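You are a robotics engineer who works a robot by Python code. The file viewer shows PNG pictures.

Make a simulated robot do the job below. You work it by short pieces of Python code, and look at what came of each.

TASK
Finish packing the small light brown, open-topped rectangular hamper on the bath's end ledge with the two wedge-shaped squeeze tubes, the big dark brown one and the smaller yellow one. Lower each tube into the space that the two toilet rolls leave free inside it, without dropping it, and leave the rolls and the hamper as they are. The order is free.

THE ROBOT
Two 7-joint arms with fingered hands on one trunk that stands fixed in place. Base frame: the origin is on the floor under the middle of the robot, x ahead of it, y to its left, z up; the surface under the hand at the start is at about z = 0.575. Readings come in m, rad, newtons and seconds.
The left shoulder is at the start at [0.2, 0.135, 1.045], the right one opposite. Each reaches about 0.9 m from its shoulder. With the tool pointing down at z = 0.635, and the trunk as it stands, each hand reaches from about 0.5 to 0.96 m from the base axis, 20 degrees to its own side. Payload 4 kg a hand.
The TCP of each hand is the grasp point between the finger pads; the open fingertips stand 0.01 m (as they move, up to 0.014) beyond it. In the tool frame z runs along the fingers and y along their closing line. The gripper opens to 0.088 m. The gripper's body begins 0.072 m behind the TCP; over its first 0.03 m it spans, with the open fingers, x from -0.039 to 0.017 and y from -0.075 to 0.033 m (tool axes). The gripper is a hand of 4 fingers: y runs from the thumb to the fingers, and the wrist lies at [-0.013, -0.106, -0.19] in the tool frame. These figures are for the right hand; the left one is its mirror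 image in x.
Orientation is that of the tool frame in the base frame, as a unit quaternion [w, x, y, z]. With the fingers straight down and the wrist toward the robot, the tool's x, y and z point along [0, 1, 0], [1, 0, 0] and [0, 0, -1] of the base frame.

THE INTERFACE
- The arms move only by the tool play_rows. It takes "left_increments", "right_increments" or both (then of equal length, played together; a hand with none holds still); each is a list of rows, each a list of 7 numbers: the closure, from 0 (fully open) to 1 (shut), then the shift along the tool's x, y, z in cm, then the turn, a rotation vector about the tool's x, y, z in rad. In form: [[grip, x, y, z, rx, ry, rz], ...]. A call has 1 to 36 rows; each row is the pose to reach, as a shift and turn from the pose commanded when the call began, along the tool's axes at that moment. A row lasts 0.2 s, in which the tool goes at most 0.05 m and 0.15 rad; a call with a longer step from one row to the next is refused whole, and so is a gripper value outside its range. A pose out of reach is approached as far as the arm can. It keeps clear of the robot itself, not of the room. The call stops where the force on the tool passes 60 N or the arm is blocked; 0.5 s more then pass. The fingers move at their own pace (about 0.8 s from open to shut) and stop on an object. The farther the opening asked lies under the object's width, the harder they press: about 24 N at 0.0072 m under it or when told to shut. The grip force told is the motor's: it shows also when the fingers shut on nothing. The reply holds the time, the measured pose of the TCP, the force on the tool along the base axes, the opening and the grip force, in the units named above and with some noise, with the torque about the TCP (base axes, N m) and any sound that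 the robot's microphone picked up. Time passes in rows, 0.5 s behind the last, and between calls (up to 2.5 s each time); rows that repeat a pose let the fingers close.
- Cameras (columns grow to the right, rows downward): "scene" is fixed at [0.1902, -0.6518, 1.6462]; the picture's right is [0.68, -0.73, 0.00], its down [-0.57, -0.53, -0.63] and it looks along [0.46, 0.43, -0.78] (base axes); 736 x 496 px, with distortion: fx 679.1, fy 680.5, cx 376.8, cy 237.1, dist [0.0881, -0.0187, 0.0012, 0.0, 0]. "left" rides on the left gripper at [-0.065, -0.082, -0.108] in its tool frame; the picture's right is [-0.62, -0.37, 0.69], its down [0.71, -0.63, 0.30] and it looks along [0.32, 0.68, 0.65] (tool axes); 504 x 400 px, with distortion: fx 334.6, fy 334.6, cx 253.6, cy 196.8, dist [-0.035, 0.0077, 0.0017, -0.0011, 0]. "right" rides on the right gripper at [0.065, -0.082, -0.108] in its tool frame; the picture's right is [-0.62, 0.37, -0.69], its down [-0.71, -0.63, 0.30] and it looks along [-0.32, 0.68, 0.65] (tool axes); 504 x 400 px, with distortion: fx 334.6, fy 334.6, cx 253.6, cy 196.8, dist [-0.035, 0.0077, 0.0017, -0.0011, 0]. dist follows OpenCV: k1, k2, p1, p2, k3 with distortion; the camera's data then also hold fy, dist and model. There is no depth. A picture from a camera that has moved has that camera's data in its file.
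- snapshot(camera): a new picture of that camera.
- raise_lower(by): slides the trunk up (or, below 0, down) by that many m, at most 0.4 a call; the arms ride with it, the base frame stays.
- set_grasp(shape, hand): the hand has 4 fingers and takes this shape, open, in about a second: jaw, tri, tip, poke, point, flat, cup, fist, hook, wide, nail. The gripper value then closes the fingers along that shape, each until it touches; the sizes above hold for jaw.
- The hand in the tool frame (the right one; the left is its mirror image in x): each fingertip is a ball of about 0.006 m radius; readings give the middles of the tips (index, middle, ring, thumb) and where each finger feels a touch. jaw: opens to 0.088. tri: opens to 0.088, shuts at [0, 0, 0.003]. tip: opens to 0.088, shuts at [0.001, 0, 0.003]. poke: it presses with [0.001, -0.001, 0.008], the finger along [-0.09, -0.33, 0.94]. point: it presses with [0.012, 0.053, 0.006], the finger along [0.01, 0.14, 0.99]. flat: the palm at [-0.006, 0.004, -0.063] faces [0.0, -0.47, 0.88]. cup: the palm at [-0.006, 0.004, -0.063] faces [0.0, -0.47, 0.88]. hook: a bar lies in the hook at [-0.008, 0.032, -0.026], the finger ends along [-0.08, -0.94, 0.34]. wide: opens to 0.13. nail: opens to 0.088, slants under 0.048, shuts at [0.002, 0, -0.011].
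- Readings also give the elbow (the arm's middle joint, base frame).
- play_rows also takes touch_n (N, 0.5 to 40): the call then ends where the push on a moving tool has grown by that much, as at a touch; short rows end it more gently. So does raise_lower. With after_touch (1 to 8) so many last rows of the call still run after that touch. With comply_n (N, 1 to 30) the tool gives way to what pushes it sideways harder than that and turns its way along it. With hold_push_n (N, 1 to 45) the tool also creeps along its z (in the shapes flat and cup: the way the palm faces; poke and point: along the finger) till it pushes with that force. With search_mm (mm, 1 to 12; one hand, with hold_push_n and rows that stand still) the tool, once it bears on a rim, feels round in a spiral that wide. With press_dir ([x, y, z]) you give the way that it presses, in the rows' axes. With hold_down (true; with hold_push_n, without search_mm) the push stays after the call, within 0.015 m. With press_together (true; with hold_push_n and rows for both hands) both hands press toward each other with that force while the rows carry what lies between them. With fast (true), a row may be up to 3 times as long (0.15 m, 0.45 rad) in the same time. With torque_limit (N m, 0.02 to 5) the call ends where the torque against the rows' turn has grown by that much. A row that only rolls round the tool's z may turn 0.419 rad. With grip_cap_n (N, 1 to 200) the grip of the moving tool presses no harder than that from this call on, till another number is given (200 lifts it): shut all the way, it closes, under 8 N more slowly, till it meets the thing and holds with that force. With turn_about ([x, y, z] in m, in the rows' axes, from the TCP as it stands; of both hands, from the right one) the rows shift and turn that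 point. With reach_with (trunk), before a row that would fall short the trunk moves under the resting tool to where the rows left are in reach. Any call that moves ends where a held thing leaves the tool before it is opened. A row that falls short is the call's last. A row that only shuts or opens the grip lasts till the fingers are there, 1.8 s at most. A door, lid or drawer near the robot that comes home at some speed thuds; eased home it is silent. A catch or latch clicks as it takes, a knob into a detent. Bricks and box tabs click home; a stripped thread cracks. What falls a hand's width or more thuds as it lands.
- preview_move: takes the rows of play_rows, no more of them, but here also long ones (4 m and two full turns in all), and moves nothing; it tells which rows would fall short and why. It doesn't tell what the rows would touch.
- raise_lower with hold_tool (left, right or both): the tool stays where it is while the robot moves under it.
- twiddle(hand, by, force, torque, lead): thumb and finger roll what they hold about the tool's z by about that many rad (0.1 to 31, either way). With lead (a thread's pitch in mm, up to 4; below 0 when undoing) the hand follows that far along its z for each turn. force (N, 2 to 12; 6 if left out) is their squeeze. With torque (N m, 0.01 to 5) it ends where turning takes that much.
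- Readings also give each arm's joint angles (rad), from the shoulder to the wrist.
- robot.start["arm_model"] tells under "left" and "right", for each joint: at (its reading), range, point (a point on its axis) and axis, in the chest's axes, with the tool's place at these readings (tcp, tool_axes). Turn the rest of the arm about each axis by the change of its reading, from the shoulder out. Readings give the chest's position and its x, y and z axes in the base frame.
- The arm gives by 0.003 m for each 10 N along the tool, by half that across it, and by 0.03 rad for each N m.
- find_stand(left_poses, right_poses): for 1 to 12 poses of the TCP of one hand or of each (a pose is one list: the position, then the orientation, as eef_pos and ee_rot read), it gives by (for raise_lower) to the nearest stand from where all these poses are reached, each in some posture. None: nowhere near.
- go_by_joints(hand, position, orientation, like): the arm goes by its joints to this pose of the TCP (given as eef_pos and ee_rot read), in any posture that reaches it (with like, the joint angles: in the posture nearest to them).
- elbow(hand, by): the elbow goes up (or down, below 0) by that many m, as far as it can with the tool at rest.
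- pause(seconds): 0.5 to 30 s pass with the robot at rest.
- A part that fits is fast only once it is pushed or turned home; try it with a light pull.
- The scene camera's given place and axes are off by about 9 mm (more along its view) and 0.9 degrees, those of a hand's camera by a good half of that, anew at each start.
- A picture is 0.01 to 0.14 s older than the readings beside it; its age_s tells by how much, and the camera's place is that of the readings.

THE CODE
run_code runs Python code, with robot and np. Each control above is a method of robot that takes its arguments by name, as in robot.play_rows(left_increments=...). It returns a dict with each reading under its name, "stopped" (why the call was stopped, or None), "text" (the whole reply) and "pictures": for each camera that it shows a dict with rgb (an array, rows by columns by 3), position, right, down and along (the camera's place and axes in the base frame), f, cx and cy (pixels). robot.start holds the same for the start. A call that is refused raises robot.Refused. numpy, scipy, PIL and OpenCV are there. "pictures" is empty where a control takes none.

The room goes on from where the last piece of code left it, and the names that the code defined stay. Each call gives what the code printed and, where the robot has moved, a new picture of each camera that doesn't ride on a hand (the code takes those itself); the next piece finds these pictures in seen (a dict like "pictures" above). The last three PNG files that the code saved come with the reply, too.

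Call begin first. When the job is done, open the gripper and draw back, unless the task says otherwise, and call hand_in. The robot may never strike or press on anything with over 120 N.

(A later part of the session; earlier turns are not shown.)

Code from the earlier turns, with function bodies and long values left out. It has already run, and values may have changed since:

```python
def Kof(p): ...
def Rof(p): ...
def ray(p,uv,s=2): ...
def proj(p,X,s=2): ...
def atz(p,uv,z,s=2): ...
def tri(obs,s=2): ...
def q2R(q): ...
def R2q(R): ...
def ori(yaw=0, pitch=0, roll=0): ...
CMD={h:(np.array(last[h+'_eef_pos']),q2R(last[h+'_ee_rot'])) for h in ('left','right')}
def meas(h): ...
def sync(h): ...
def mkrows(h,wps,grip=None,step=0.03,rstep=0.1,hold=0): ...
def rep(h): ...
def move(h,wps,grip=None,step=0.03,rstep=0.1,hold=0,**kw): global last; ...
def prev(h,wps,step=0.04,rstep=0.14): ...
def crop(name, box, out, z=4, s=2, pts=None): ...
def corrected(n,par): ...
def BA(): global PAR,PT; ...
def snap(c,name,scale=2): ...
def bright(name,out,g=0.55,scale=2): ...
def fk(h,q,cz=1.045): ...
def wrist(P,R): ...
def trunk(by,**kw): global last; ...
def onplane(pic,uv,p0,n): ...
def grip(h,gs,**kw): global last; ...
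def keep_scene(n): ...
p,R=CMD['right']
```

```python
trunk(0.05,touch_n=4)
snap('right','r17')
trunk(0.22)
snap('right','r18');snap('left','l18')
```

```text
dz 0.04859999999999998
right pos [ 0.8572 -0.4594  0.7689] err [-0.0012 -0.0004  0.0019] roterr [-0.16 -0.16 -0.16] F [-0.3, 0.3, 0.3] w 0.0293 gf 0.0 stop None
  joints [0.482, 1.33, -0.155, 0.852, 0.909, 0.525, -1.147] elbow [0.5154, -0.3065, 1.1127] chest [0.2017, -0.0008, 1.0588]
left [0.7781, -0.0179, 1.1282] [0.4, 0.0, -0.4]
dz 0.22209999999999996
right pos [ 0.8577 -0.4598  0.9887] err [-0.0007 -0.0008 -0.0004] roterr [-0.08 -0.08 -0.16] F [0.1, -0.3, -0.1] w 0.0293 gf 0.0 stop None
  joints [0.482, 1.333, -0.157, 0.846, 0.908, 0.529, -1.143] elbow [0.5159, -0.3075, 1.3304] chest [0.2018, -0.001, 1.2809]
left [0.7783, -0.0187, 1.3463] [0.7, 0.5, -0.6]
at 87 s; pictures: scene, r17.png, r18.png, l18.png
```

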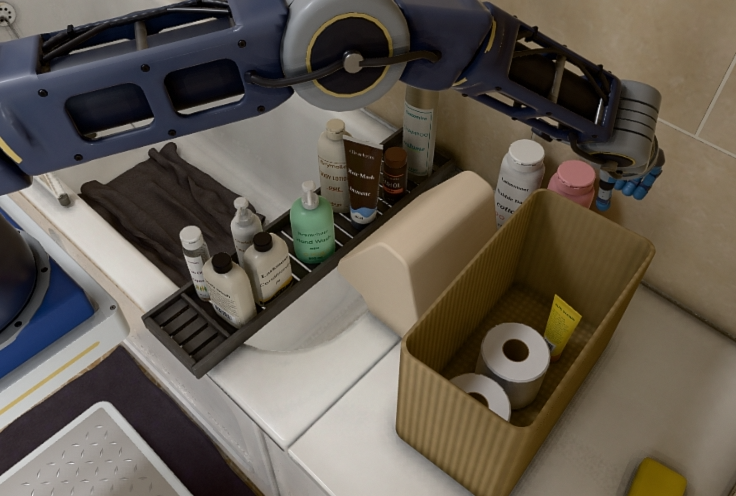

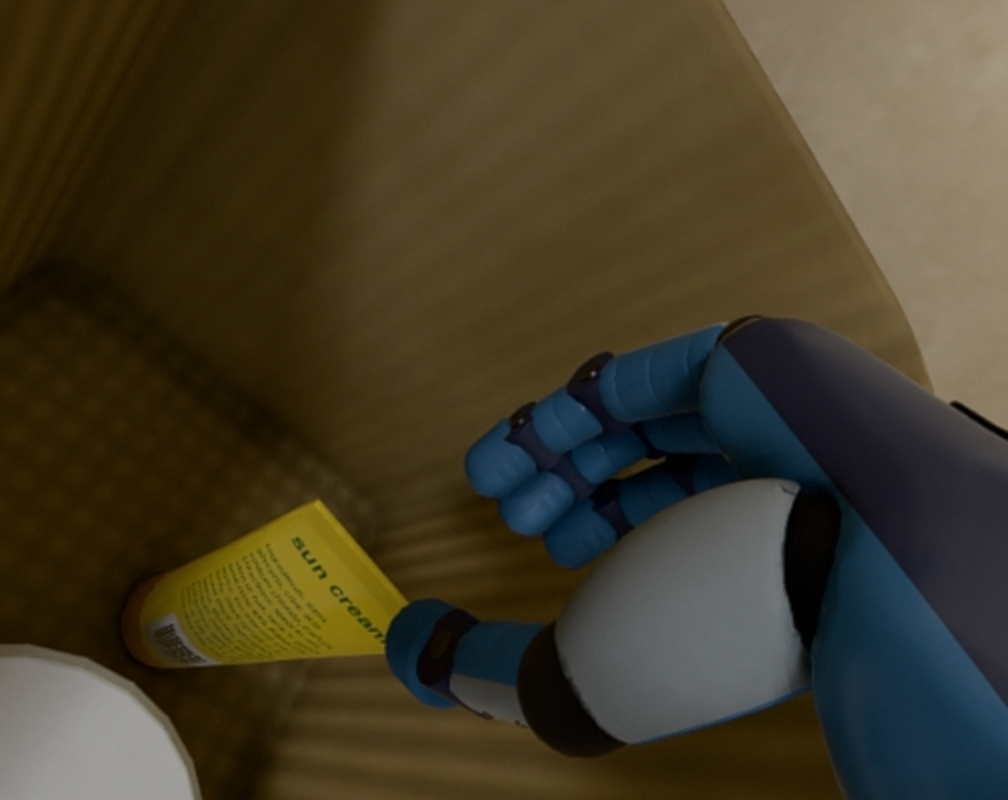

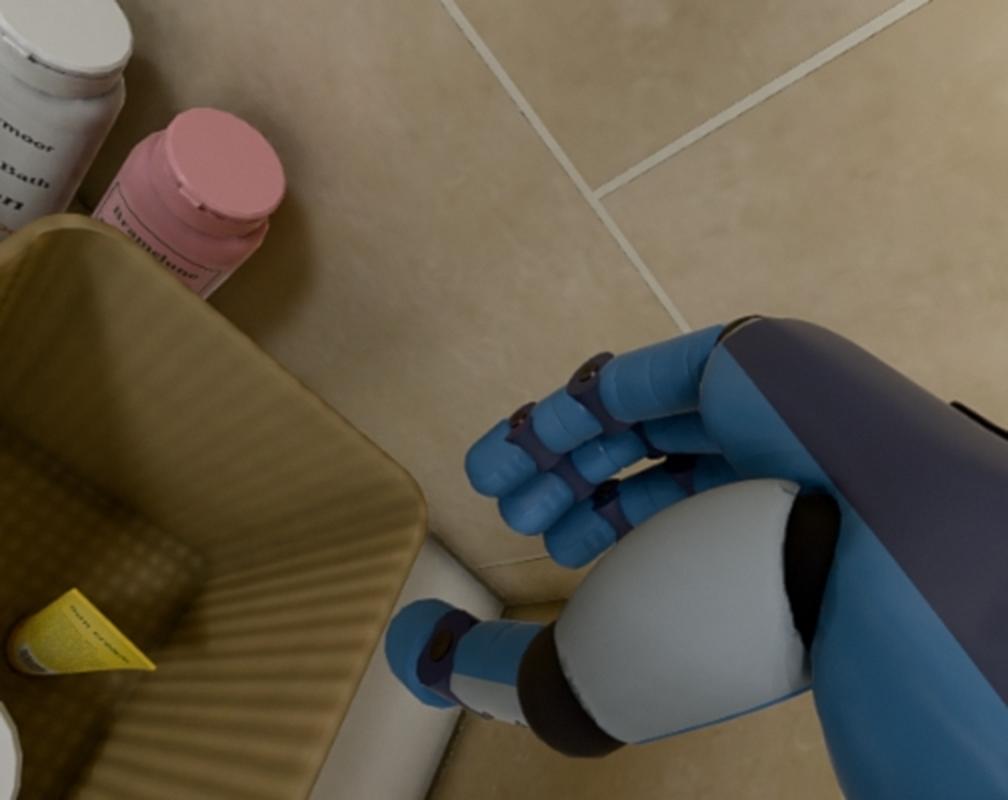

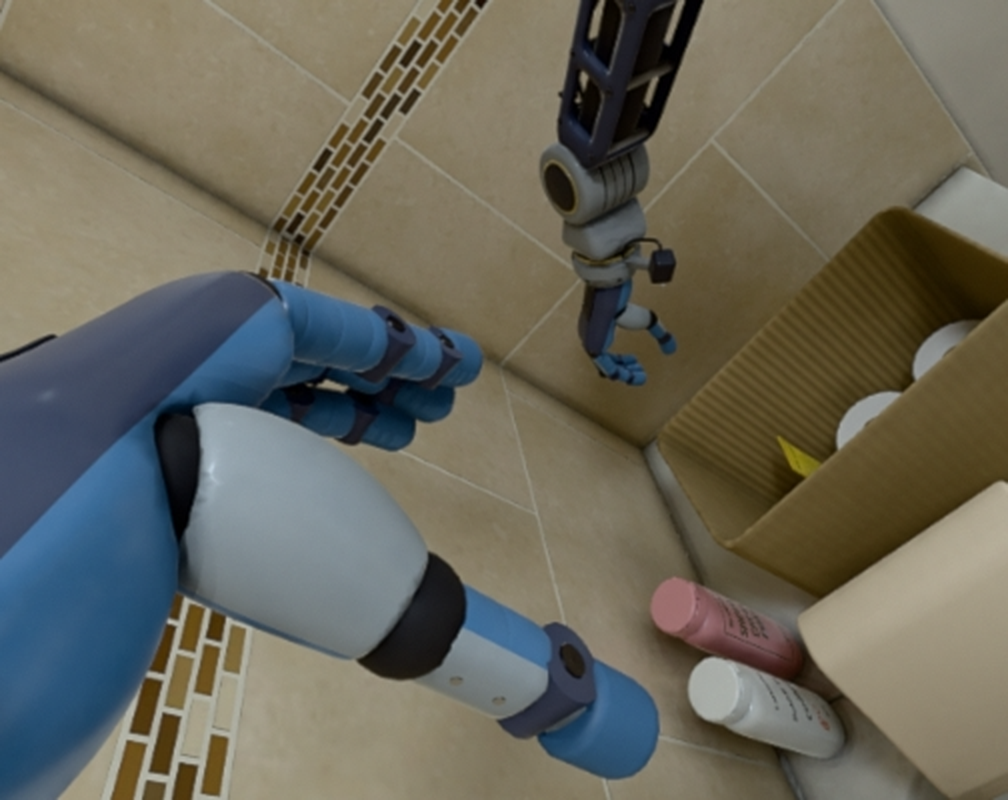

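```python
keep_scene('s18')
YL=tri([('r18',(75,589)),('r17',(318,500)),('r16',(447,452)),('s18',(1112,588))]);YR=tri([('r18',(156,669)),('s18',(1163,633)),('l18',(778,436))]);print(YL,YR)
prev('left',[((0.76,0.28,1.25),ori(-80,0)),((0.78,0.30,1.02),ori(-75,0))])
prev('right',[((0.82,-0.30,1.02),ori(5)),((0.85,-0.014,0.98),ori(27)),((0.85,-0.014,0.92),ori(27))])
move('left',[((0.76,0.28,1.25),ori(-80,0)),((0.78,0.30,1.02),ori(-75,0))])
move('right',[((0.82,-0.30,1.02),ori(5)),((0.85,-0.014,0.98),ori(27)),((0.85,-0.014,0.94),ori(27))],hold=1)
trunk(-0.07)
snap('right','r19');snap('left','l19')
```

```text
(array([ 0.8587, -0.4363,  0.7371]), array([0.0008, 0.0003, 0.0004, 0.0007])) (array([ 0.8515, -0.4892,  0.7357]), array([0.001 , 0.0001, 0.0009]))
every row is in reach
left fingertips at the last pose, as now bent (base frame): [[0.788, 0.252, 1.018], [0.801, 0.255, 1.017], [0.815, 0.258, 1.02], [0.767, 0.349, 1.018]]
every row is in reach
right fingertips at the last pose, as now bent (base frame): [[0.867, -0.001, 0.917], [0.873, -0.013, 0.917], [0.88, -0.025, 0.92], [0.833, -0.023, 0.918]]
left pos [0.7791 0.3004 1.0187] err [-0.0009  0.0004 -0.0013] roterr [-0.48  0.17 -0.3 ] F [0.1, -0.7, 1.0] w 0.0876 gf 0.0 stop None
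  joints [0.623, 1.236, 0.379, 1.023, 0.318, 1.08, -1.953] elbow [0.4942, 0.3283, 1.3647] chest [0.2018, -0.0006, 1.281]
  >> left joints allow a turn about the tool's z of: [0.524, -4.014]
right pos [ 0.85   -0.0144  0.9409] err [ 0.     -0.0004  0.0009] roterr [ 0.04 -0.16 -0.03] F [0.0, -0.8, 0.1] w 0.0295 gf 0.1 stop None
  joints [0.068, 1.239, 0.3, 1.323, 1.0, 0.026, -1.518] elbow [0.5532, -0.1487, 1.3647] chest [0.2016, -0.0002, 1.2826]
  >> right joints allow a turn about the tool's z of: [1.92, -1.047]
dz -0.06969999999999987
right pos [ 0.8493 -0.0128  0.8718] err [-0.0007  0.0012  0.0015] roterr [ 0.04 -0.16 -0.09] F [-0.4, -0.2, 0.2] w 0.0295 gf 0.1 stop None
  joints [0.073, 1.241, 0.309, 1.323, 0.853, 0.021, -1.379] elbow [0.553, -0.1493, 1.2999] chest [0.2026, 0.0013, 1.2129]
left [0.7796, 0.2999, 0.9494] [0.3, 0.7, 0.4]
at 96 s; pictures: scene, r19.png, l19.png
```

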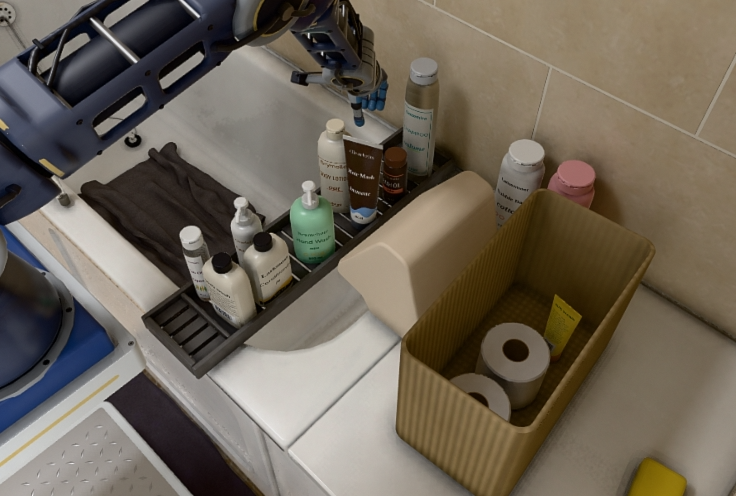

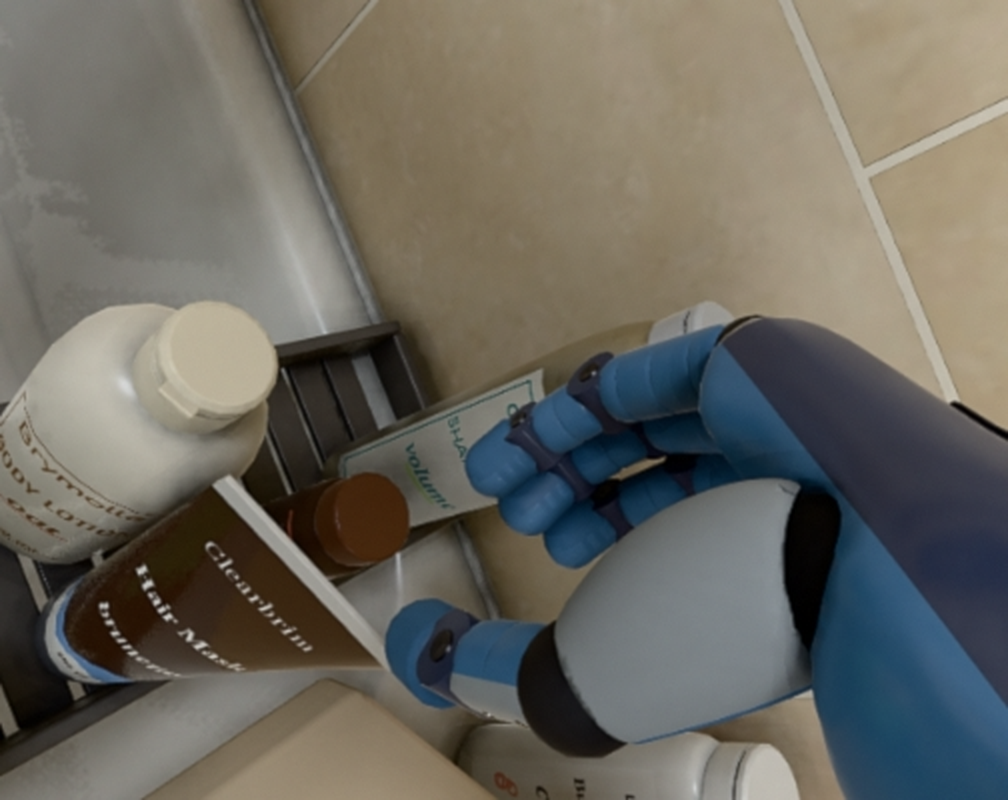

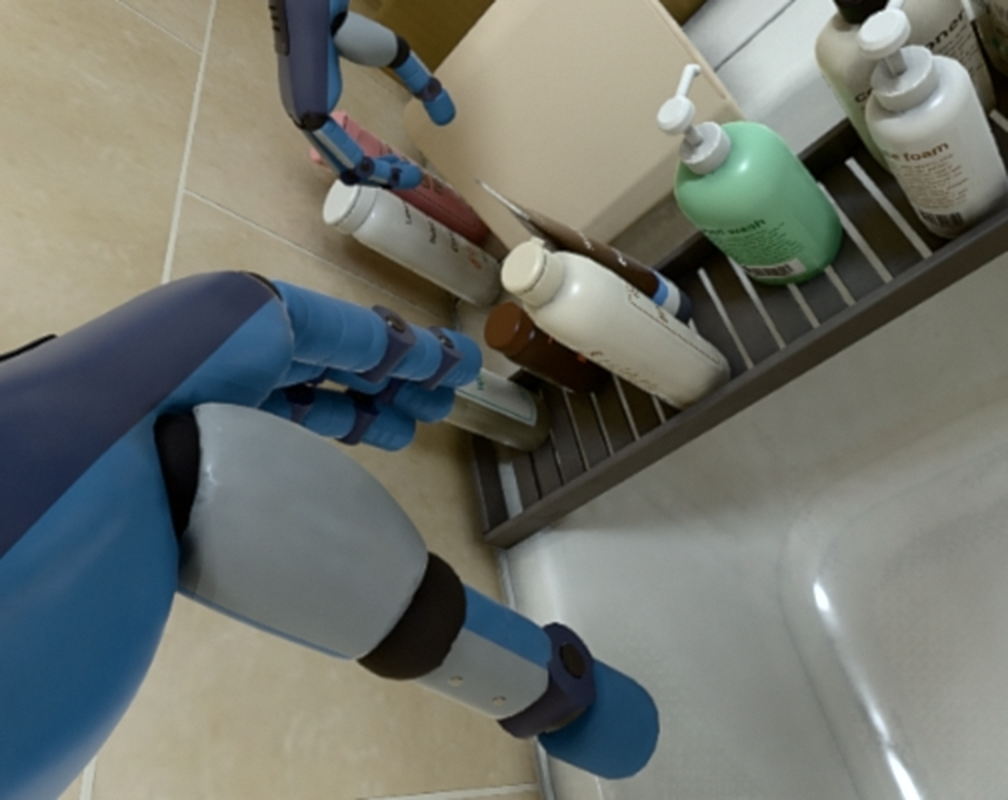

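```python
BL=tri([('r19',(229,475)),('r4',(777,208)),('r2',(504,247)),('l0',(706,330)),('r7',(919,125)),('r10',(650,258))])
BR=tri([('l19',(477,180)),('r4',(828,281)),('r2',(510,347)),('r7',(965,217)),('l12',(667,436)),('r10',(706,321))])
print(BL,BR)
d=BL[0]-BR[0];BC=(BL[0]+BR[0])/2;print(BC,np.degrees(np.arctan2(-d[0],d[1])),np.linalg.norm(d))
last=robot.elbow(hand='right',by=0.03); rep('right')
move('right',[((BC[0]-0.0005,BC[1]+0.001,0.826),ori(26))],grip=0.70,step=0.008,hold=3)
snap('right','r20');snap('left','l20')
p,R=meas('right');tips=p+np.array(last['right_fingertips'])@R.T
crop('l20',(340,40,660,340),'c0.png',z=3,pts=np.r_[tips,[p,BL[0],BR[0]]])
crop('r20',(200,340,700,760),'c1.png',z=2,pts=np.r_[tips,[p,BL[0],BR[0]]])
```

```text
(array([0.8351, 0.0219, 0.8109]), array([0.0007, 0.001 , 0.0005, 0.0011, 0.001 , 0.0017])) (array([ 0.8638, -0.0499,  0.8096]), array([0.0032, 0.0016, 0.0016, 0.0024, 0.0009, 0.0007]))
[ 0.8495 -0.014   0.8103] 21.805220372141676 0.07736120535222277
right pos [ 0.8498 -0.0138  0.8704] err [-0.0002  0.0002  0.0001] roterr [-0.16 -0.04 -0.03] F [0.5, 0.3, 0.6] w 0.0295 gf 0.0 stop None
  joints [0.0, 1.225, 0.187, 1.319, 1.459, 0.096, -1.892] elbow [0.5536, -0.1321, 1.302] chest [0.2026, 0.0013, 1.2125]
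  >> right hand out of reach, approached as far as the arm can: row 1
right pos [ 0.8509 -0.0109  0.8259] err [ 0.0019  0.0021 -0.0001] roterr [ 0.23 -0.28 -0.01] F [0.3, 0.0, -0.3] w 0.0285 gf 0.0 stop None
  joints [-0.052, 1.319, 0.106, 1.255, 1.836, 0.147, -2.199] elbow [0.5588, -0.1138, 1.2647] chest [0.2021, -0.0, 1.2097]
  >> left_mean force: [-0.03, -0.29, -0.05]
  >> right_mean force: [0.05, 0.16, -0.33]
  >> right joints allow a turn about the tool's z of: [0.0, 0.0]
at 100 s; pictures: scene, l20.png, c0.png, c1.png
```

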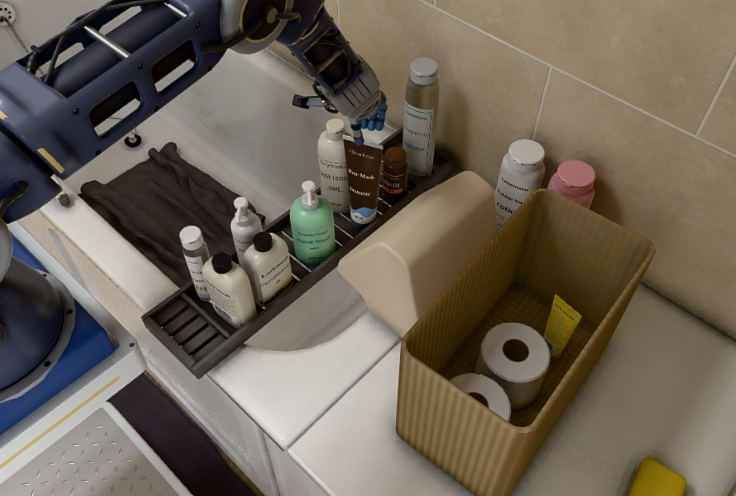

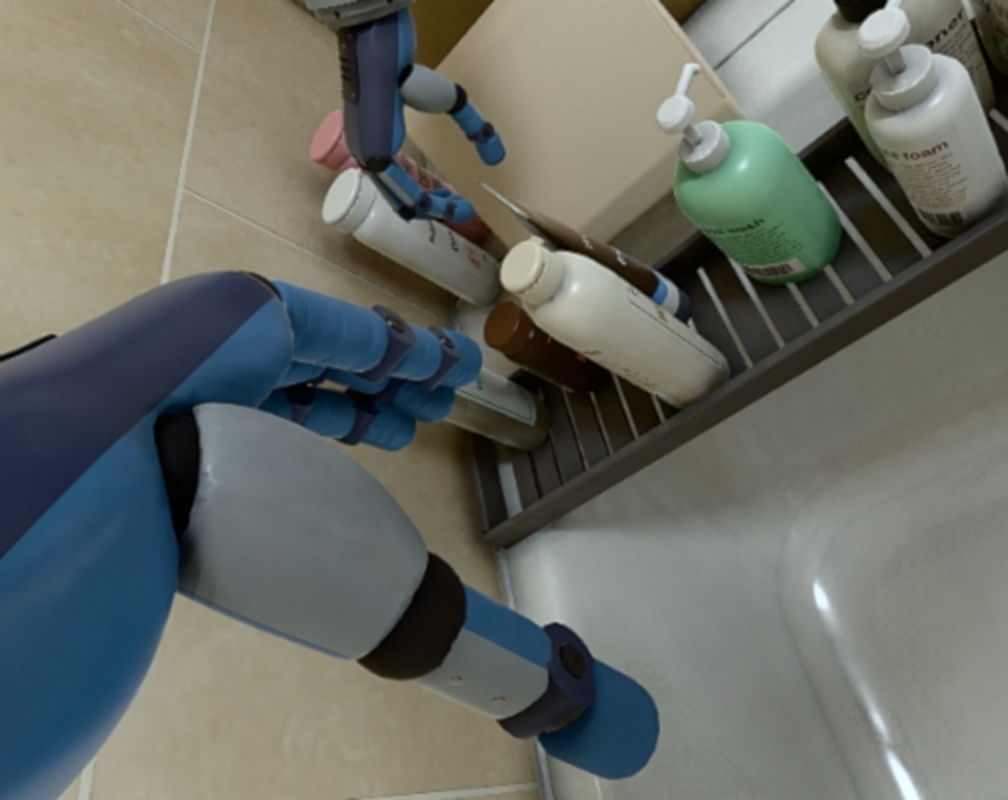

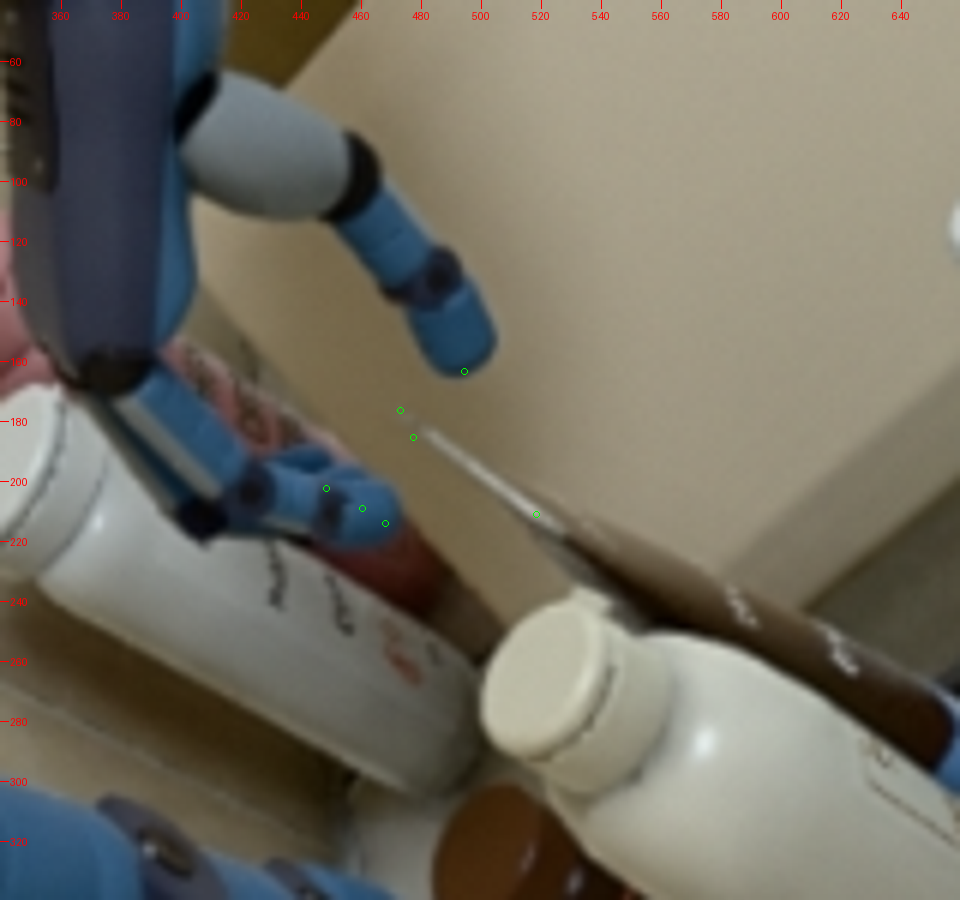

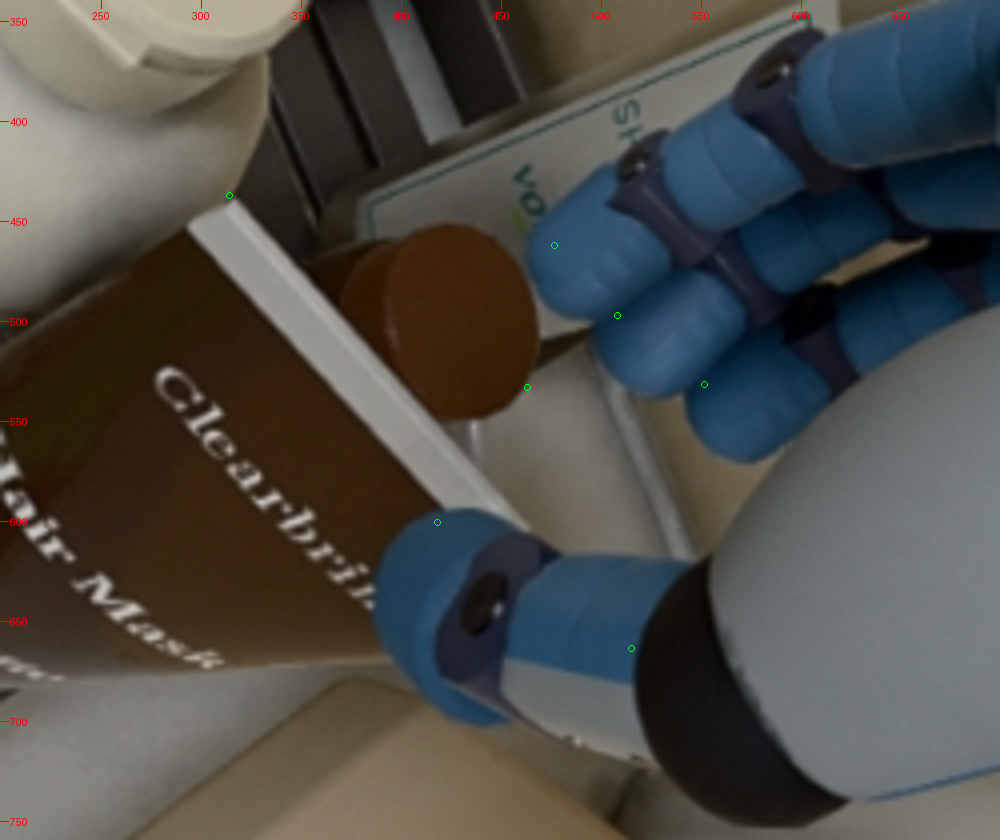

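```python
move('right',[((0.848,-0.0145,0.82),ori(26)),((0.848,-0.0145,0.80),ori(26))],step=0.004,hold=2,touch_n=3)
trunk(-0.019,touch_n=3)
snap('right','r21');snap('left','l21')
p,R=meas('right');tips=p+np.array(last['right_fingertips'])@R.T
crop('l21',(340,40,660,340),'c0.png',z=3,pts=np.r_[tips,[p,BL[0],BR[0]]])
crop('r21',(200,340,700,760),'c1.png',z=2,pts=np.r_[tips,[p,BL[0],BR[0]]])
```

```text
right pos [ 0.8487 -0.0138  0.8   ] err [0.0007 0.0007 0.    ] roterr [ 0.23 -0.28 -0.01] F [0.2, 0.7, 0.1] w 0.0285 gf 0.1 stop None
  joints [-0.08, 1.377, 0.054, 1.213, 1.908, 0.185, -2.238] elbow [0.5595, -0.1039, 1.2443] chest [0.2021, -0.0, 1.2097]
  >> left_mean force: [-0.12, 0.16, 0.04]
  >> right_mean force: [-0.11, 0.44, -0.14]
  >> right joints allow a turn about the tool's z of: [0.0, 0.0]
dz -0.015099999999999891
right pos [ 0.8504 -0.0133  0.7828] err [ 0.0024  0.0012 -0.0021] roterr [ 0.23 -0.28 -0.01] F [0.2, -0.4, 0.3] w 0.0285 gf 0.1 stop None
  joints [-0.072, 1.386, 0.068, 1.203, 1.908, 0.176, -2.248] elbow [0.5584, -0.1047, 1.2253] chest [0.2027, 0.0004, 1.1946]
left [0.7796, 0.3008, 0.9317] [-0.3, 0.9, -0.4]
at 104 s; pictures: scene, l21.png, c0.png, c1.png
```

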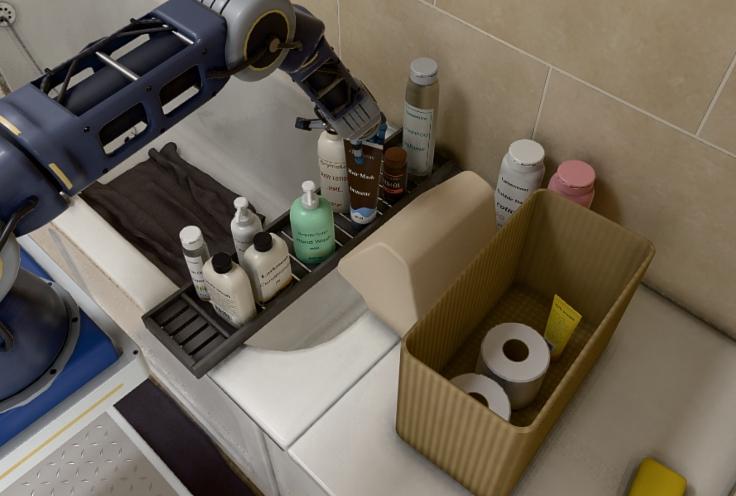

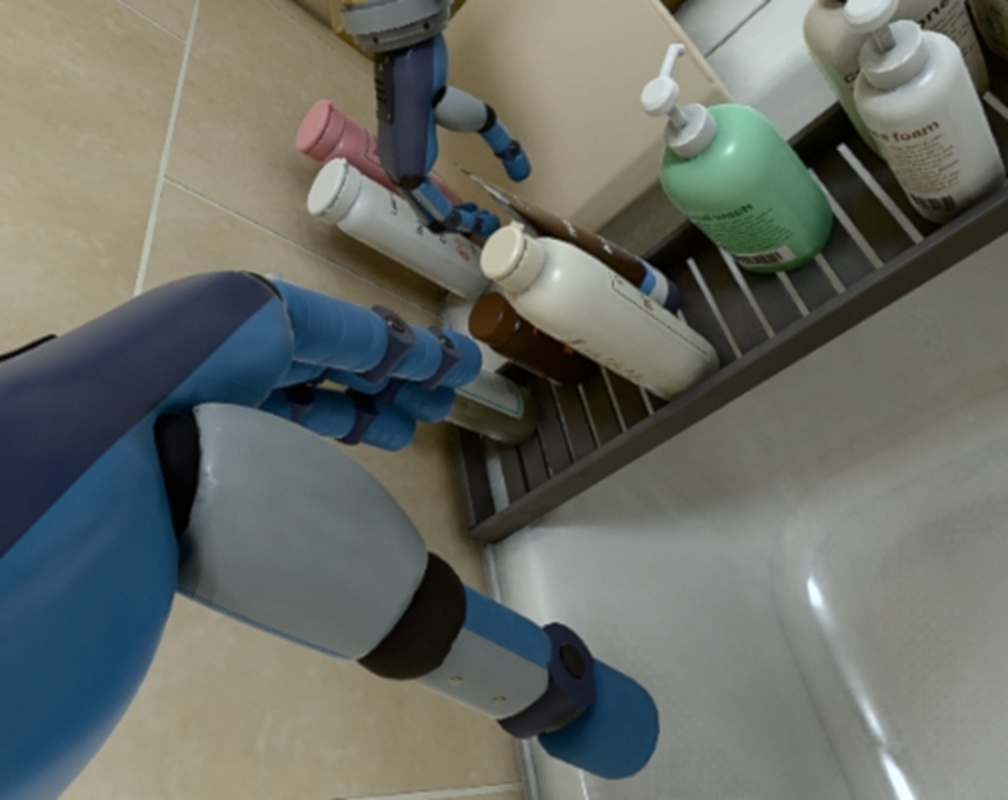

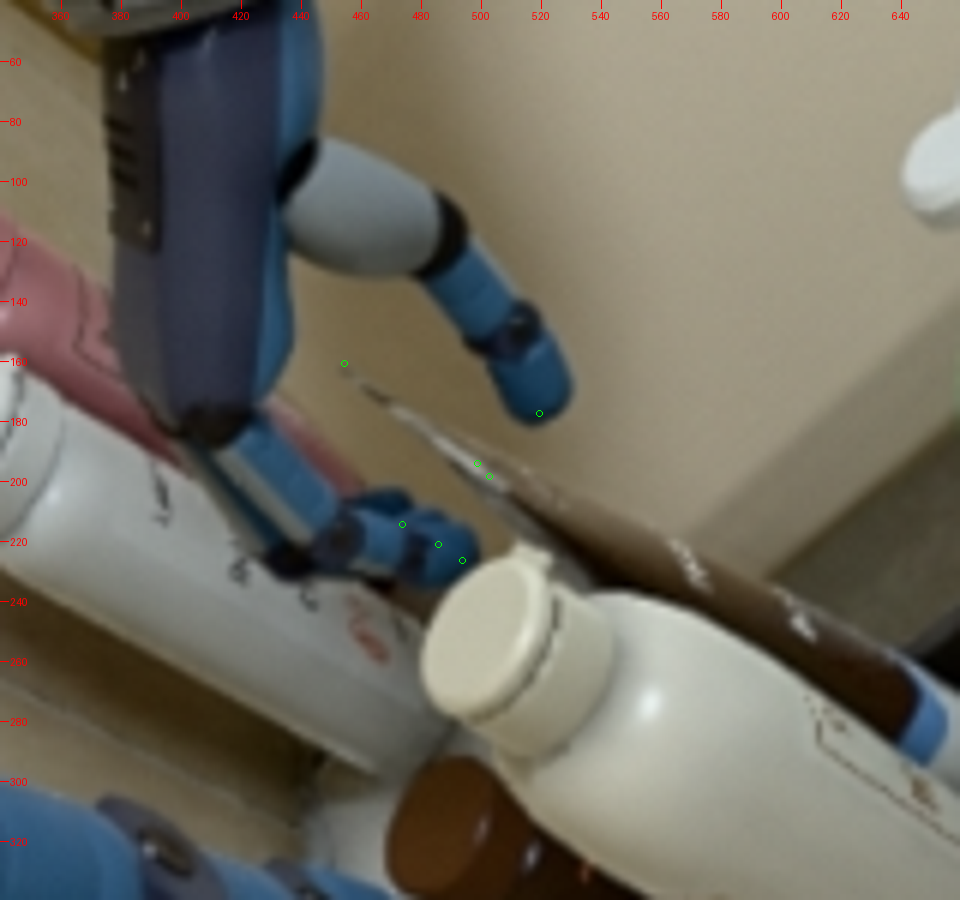

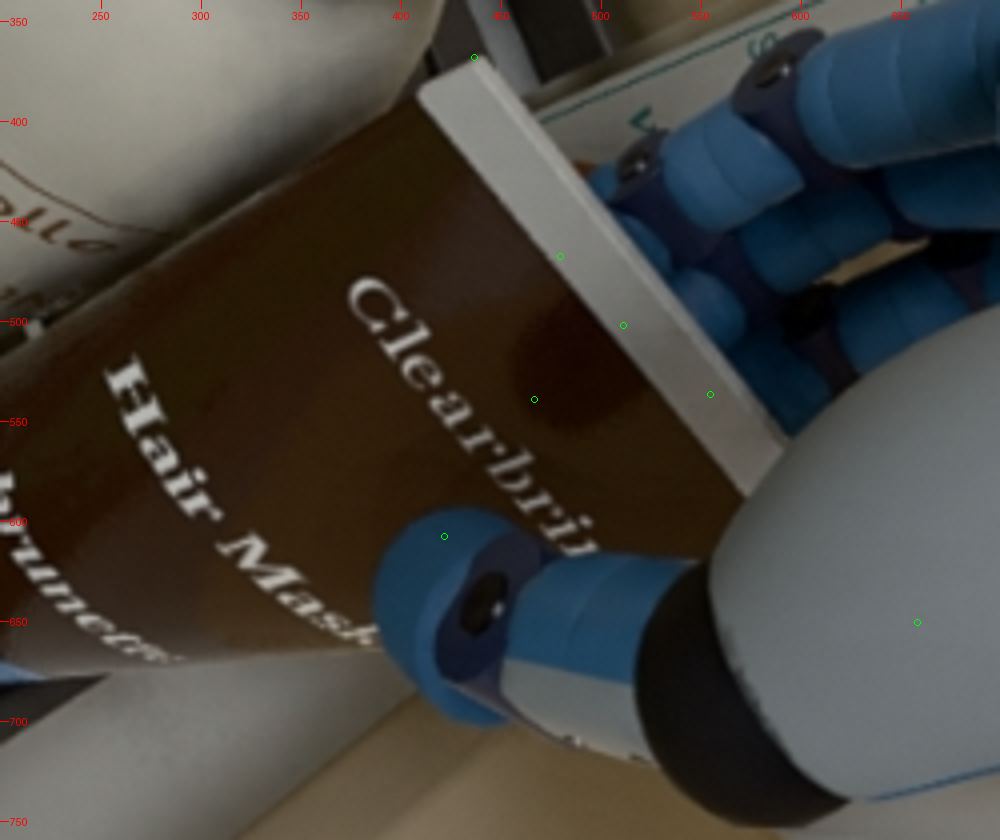

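```python
grip('right',[1,1,1],grip_cap_n=7)
grip('right',[1,1,1],grip_cap_n=20)
snap('right','r22')
trunk(0.02)
last=robot.pause(seconds=1.0); rep('right')
snap('right','r23');snap('left','l23')
```

```text
right pos [ 0.8486 -0.0139  0.7819] err [ 0.0006  0.0006 -0.003 ] roterr [ 0.23 -0.28 -0.01] F [0.6, -1.0, 1.8] w 0.0061 gf 6.7 stop None
  joints [-0.073, 1.388, 0.065, 1.204, 1.915, 0.18, -2.253] elbow [0.5584, -0.1047, 1.2253] chest [0.2027, 0.0004, 1.1947]
  >> left_mean force: [-0.14, -0.09, 0.02]
  >> right_mean force: [0.19, -0.2, 0.58]
  >> right_touch: [[0.006, 0.0045, 0.004], [-0.0087, 0.0028, 0.0043], [-0.022, -0.0002, 0.0005], [0.0002, -0.0065, 0.0034]]
  >> right joints allow a turn about the tool's z of: [0.0, 0.0]
[[0.0047, 0.0085, 0.0026], [-0.0098, 0.0067, 0.0036], [-0.0233, 0.0045, -0.0006], [0.0011, -0.0102, 0.0024]]
right pos [ 0.8485 -0.0136  0.782 ] err [ 0.0005  0.0009 -0.0029] roterr [ 0.23 -0.28 -0.01] F [0.8, 0.4, 1.7] w 0.0041 gf 19.7 stop None
  joints [-0.073, 1.386, 0.065, 1.204, 1.915, 0.182, -2.253] elbow [0.5584, -0.1047, 1.2253] chest [0.2027, 0.0004, 1.1947]
  >> left_mean force: [0.07, 0.2, -0.17]
  >> right_mean force: [0.27, 0.21, 1.52]
  >> right_touch: [[0.0031, 0.0046, 0.0028], [-0.0094, 0.0035, 0.0046], [-0.0221, -0.0012, -0.0002], [0.0001, -0.0058, 0.0026]]
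  >> right joints allow a turn about the tool's z of: [0.0, 0.0]
[[0.0026, 0.0085, 0.0027], [-0.0106, 0.0058, 0.0033], [-0.0234, 0.0043, -0.0001], [0.0008, -0.0082, 0.0022]]
dz 0.01949999999999985
right pos [ 0.8499 -0.014   0.8008] err [ 0.0019  0.0005 -0.0036] roterr [ 0.23 -0.28 -0.01] F [0.3, 0.7, -2.9] w 0.0045 gf 19.8 stop None
  joints [-0.072, 1.389, 0.07, 1.201, 1.902, 0.176, -2.246] elbow [0.5599, -0.109, 1.2469] chest [0.2029, -0.0003, 1.2142]
  >> right_touch: [[0.0008, 0.0063, 0.0029], [-0.0094, 0.0034, 0.0036], [-0.0208, -0.0018, 0.0003], [-0.0001, -0.0055, 0.0033]]
left [0.7802, 0.3019, 0.9497] [-0.4, -0.3, -0.4]
right pos [ 0.85   -0.014   0.8011] err [ 0.002   0.0005 -0.0033] roterr [ 0.23 -0.28 -0.01] F [-0.1, -0.1, -1.6] w 0.0037 gf 20.2 stop None
  joints [-0.072, 1.388, 0.07, 1.201, 1.902, 0.176, -2.246] elbow [0.5599, -0.109, 1.2469] chest [0.2028, -0.0003, 1.2142]
  >> left_mean force: [-0.02, -0.2, -0.01]
  >> right_mean force: [0.08, -0.31, -2.28]
  >> right_touch: [[0.0049, 0.0066, 0.0045], [-0.0094, 0.003, 0.0034], [-0.0218, -0.0009, 0.0004], [-0.0006, -0.0056, 0.0031]]
at 108 s; pictures: scene, r22.png, r23.png, l23.png
```

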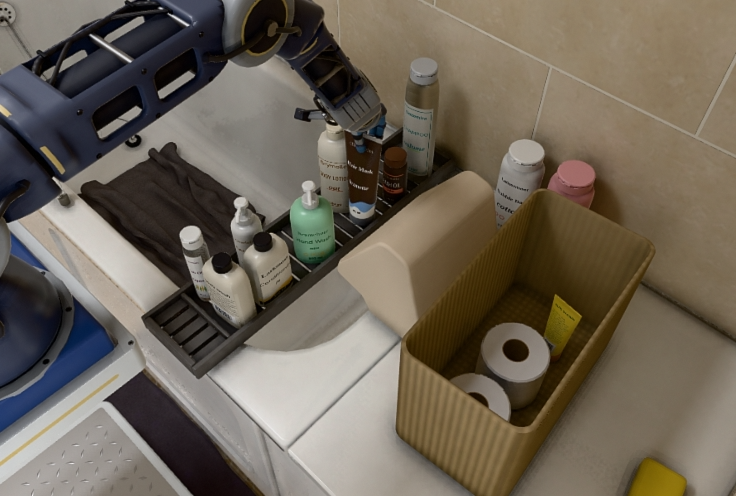

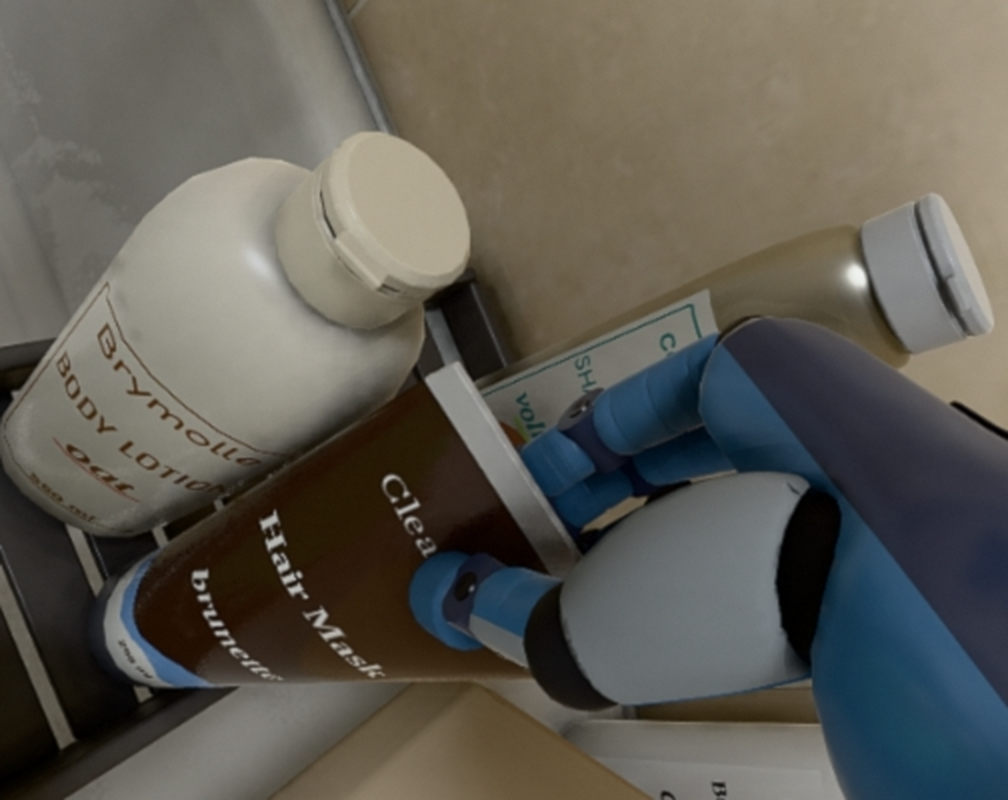

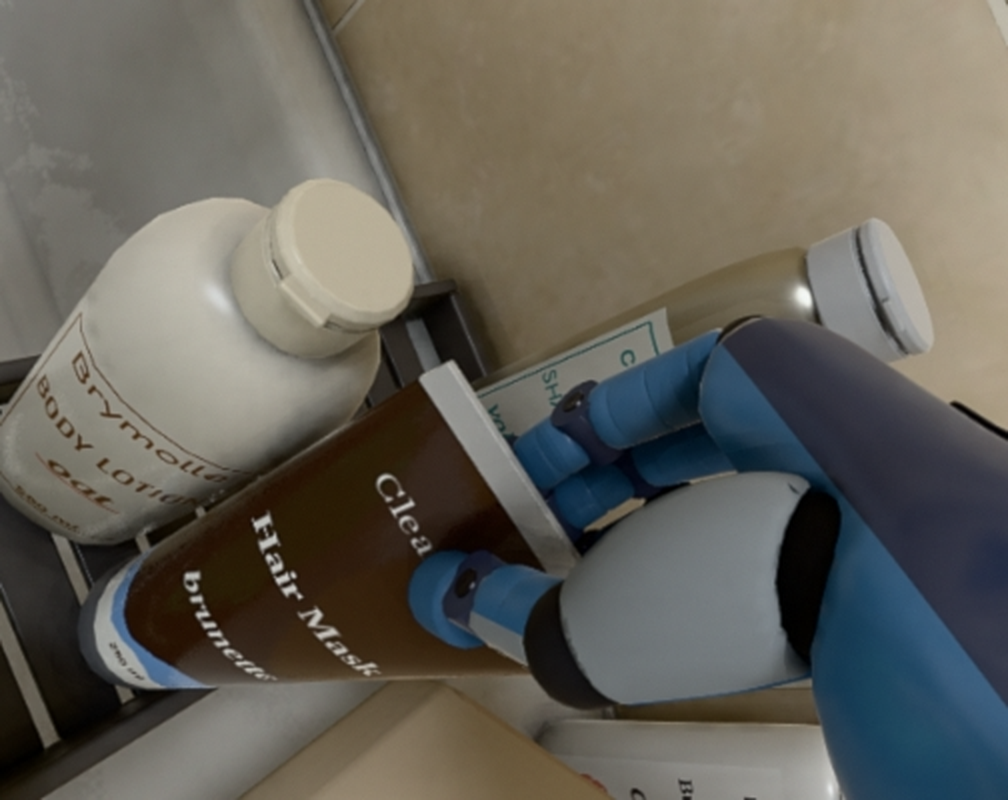

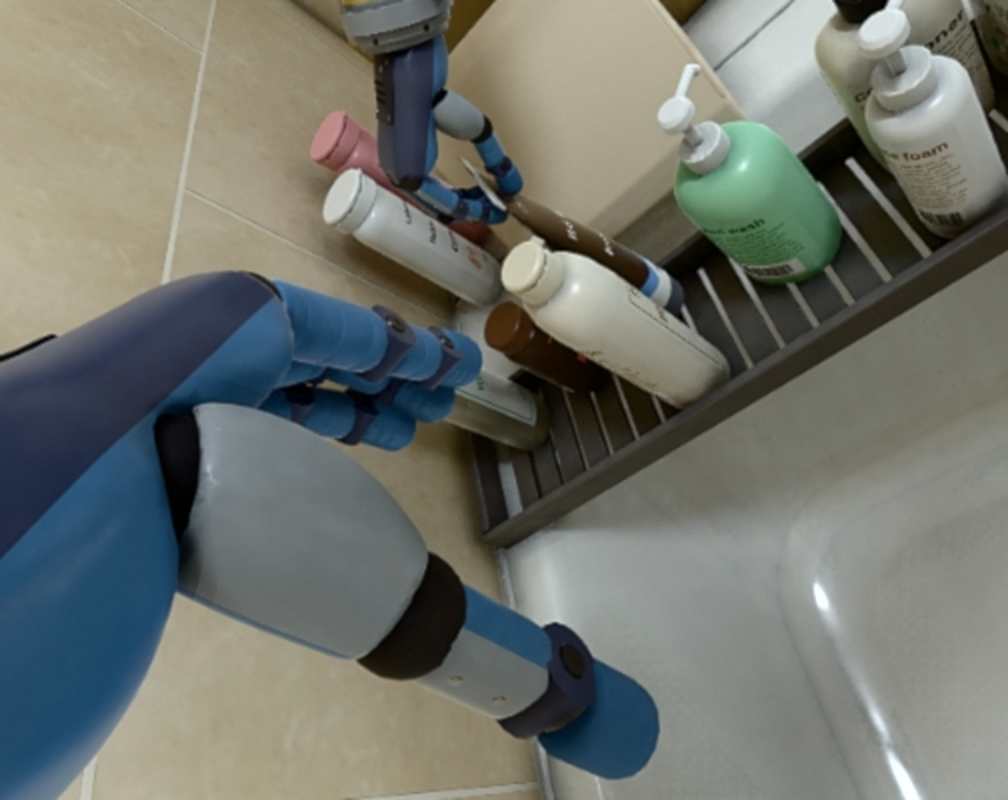

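```python
trunk(0.09)
snap('right','r24')
sync('right');p,R=CMD['right']
prev('right',[((0.85,-0.02,1.08),ori(24)),((0.87,-0.25,1.08),ori(5)),((0.888,-0.388,1.08),ori(-8))])
```

```text
dz 0.09050000000000002
right pos [ 0.8492 -0.0137  0.891 ] err [ 0.0012  0.0008 -0.0039] roterr [ 0.23 -0.28 -0.01] F [0.4, -0.2, -2.4] w 0.0037 gf 20.2 stop None
  joints [-0.075, 1.391, 0.063, 1.197, 1.904, 0.182, -2.241] elbow [0.5606, -0.106, 1.333] chest [0.2029, 0.0005, 1.3047]
  >> right_touch: [[0.0051, 0.0057, 0.0038], [-0.0084, 0.0033, 0.0025], [-0.0216, -0.0005, 0.0017], [0.0001, -0.0058, 0.0034]]
left [0.7806, 0.3006, 1.0398] [0.5, -0.2, 0.4]
every row is in reach
right fingertips at the last pose, as now bent (base frame): [[0.896, -0.386, 1.078], [0.891, -0.399, 1.078], [0.888, -0.412, 1.081], [0.878, -0.386, 1.079]]
at 110 s; pictures: scene, r24.png
```

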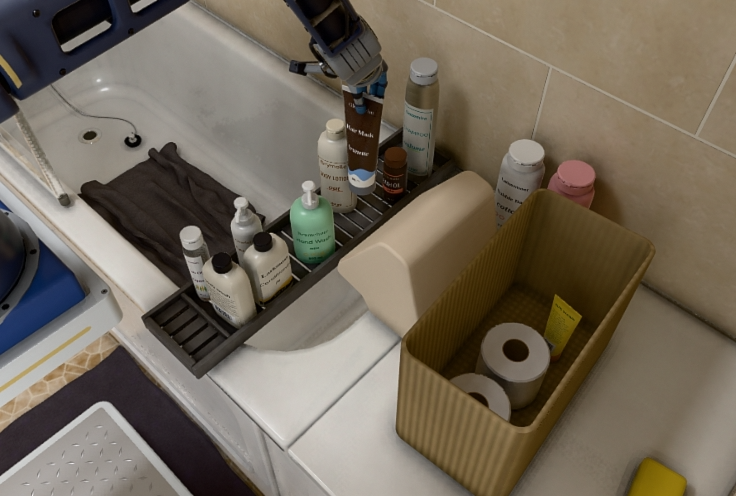

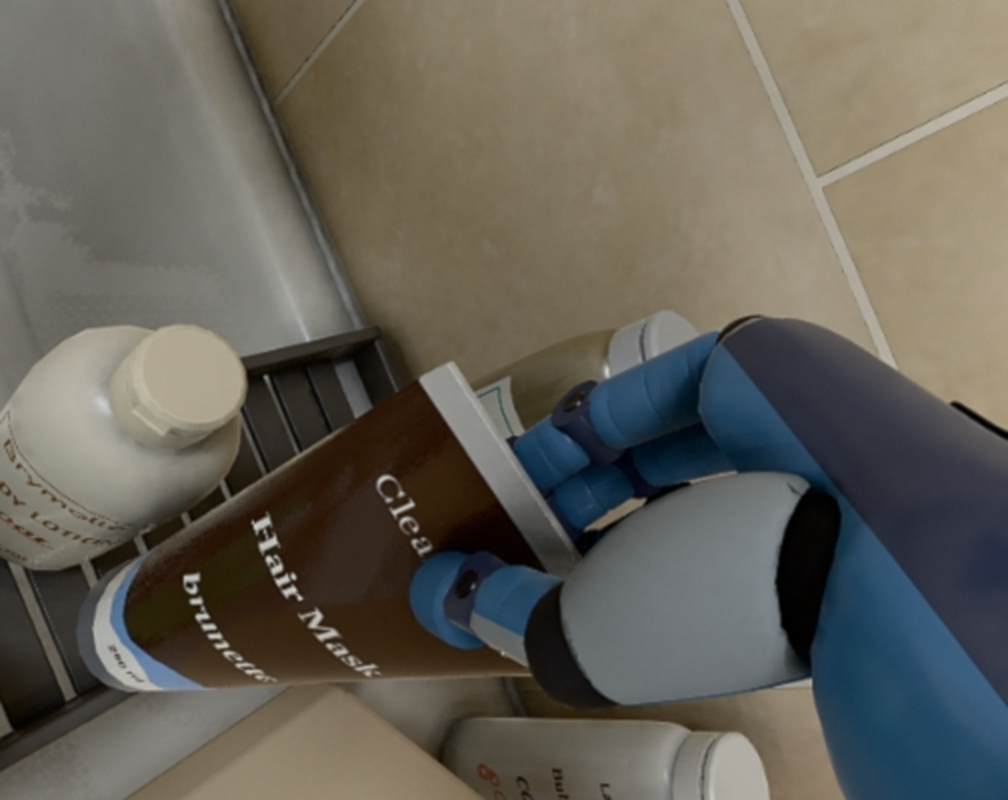

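```python
move('right',[((0.85,-0.028,0.93),ori(26)),((0.85,-0.03,1.09),ori(24))],step=0.01,hold=2)
snap('right','r25');snap('left','l25')
```

```text
right pos [ 0.85   -0.0285  1.0906] err [0.     0.0015 0.0006] roterr [-0.13  0.22 -0.01] F [0.6, -0.1, -2.4] w 0.0037 gf 19.9 stop None
  joints [-0.204, 0.948, -0.182, 1.445, 1.216, 0.328, -1.368] elbow [0.5102, -0.0763, 1.4848] chest [0.2028, 0.0006, 1.3042]
  >> left_mean force: [-0.08, 0.14, -0.2]
  >> right_mean force: [0.4, 0.27, -2.14]
  >> right_touch: [[0.0049, 0.0061, 0.0041], [-0.0086, 0.003, 0.0027], [-0.0217, -0.0007, 0.0003], [-0.0006, -0.0064, 0.0028]]
  >> right joints allow a turn about the tool's z of: [2.094, -1.222]
at 115 s; pictures: scene, r25.png, l25.png
```

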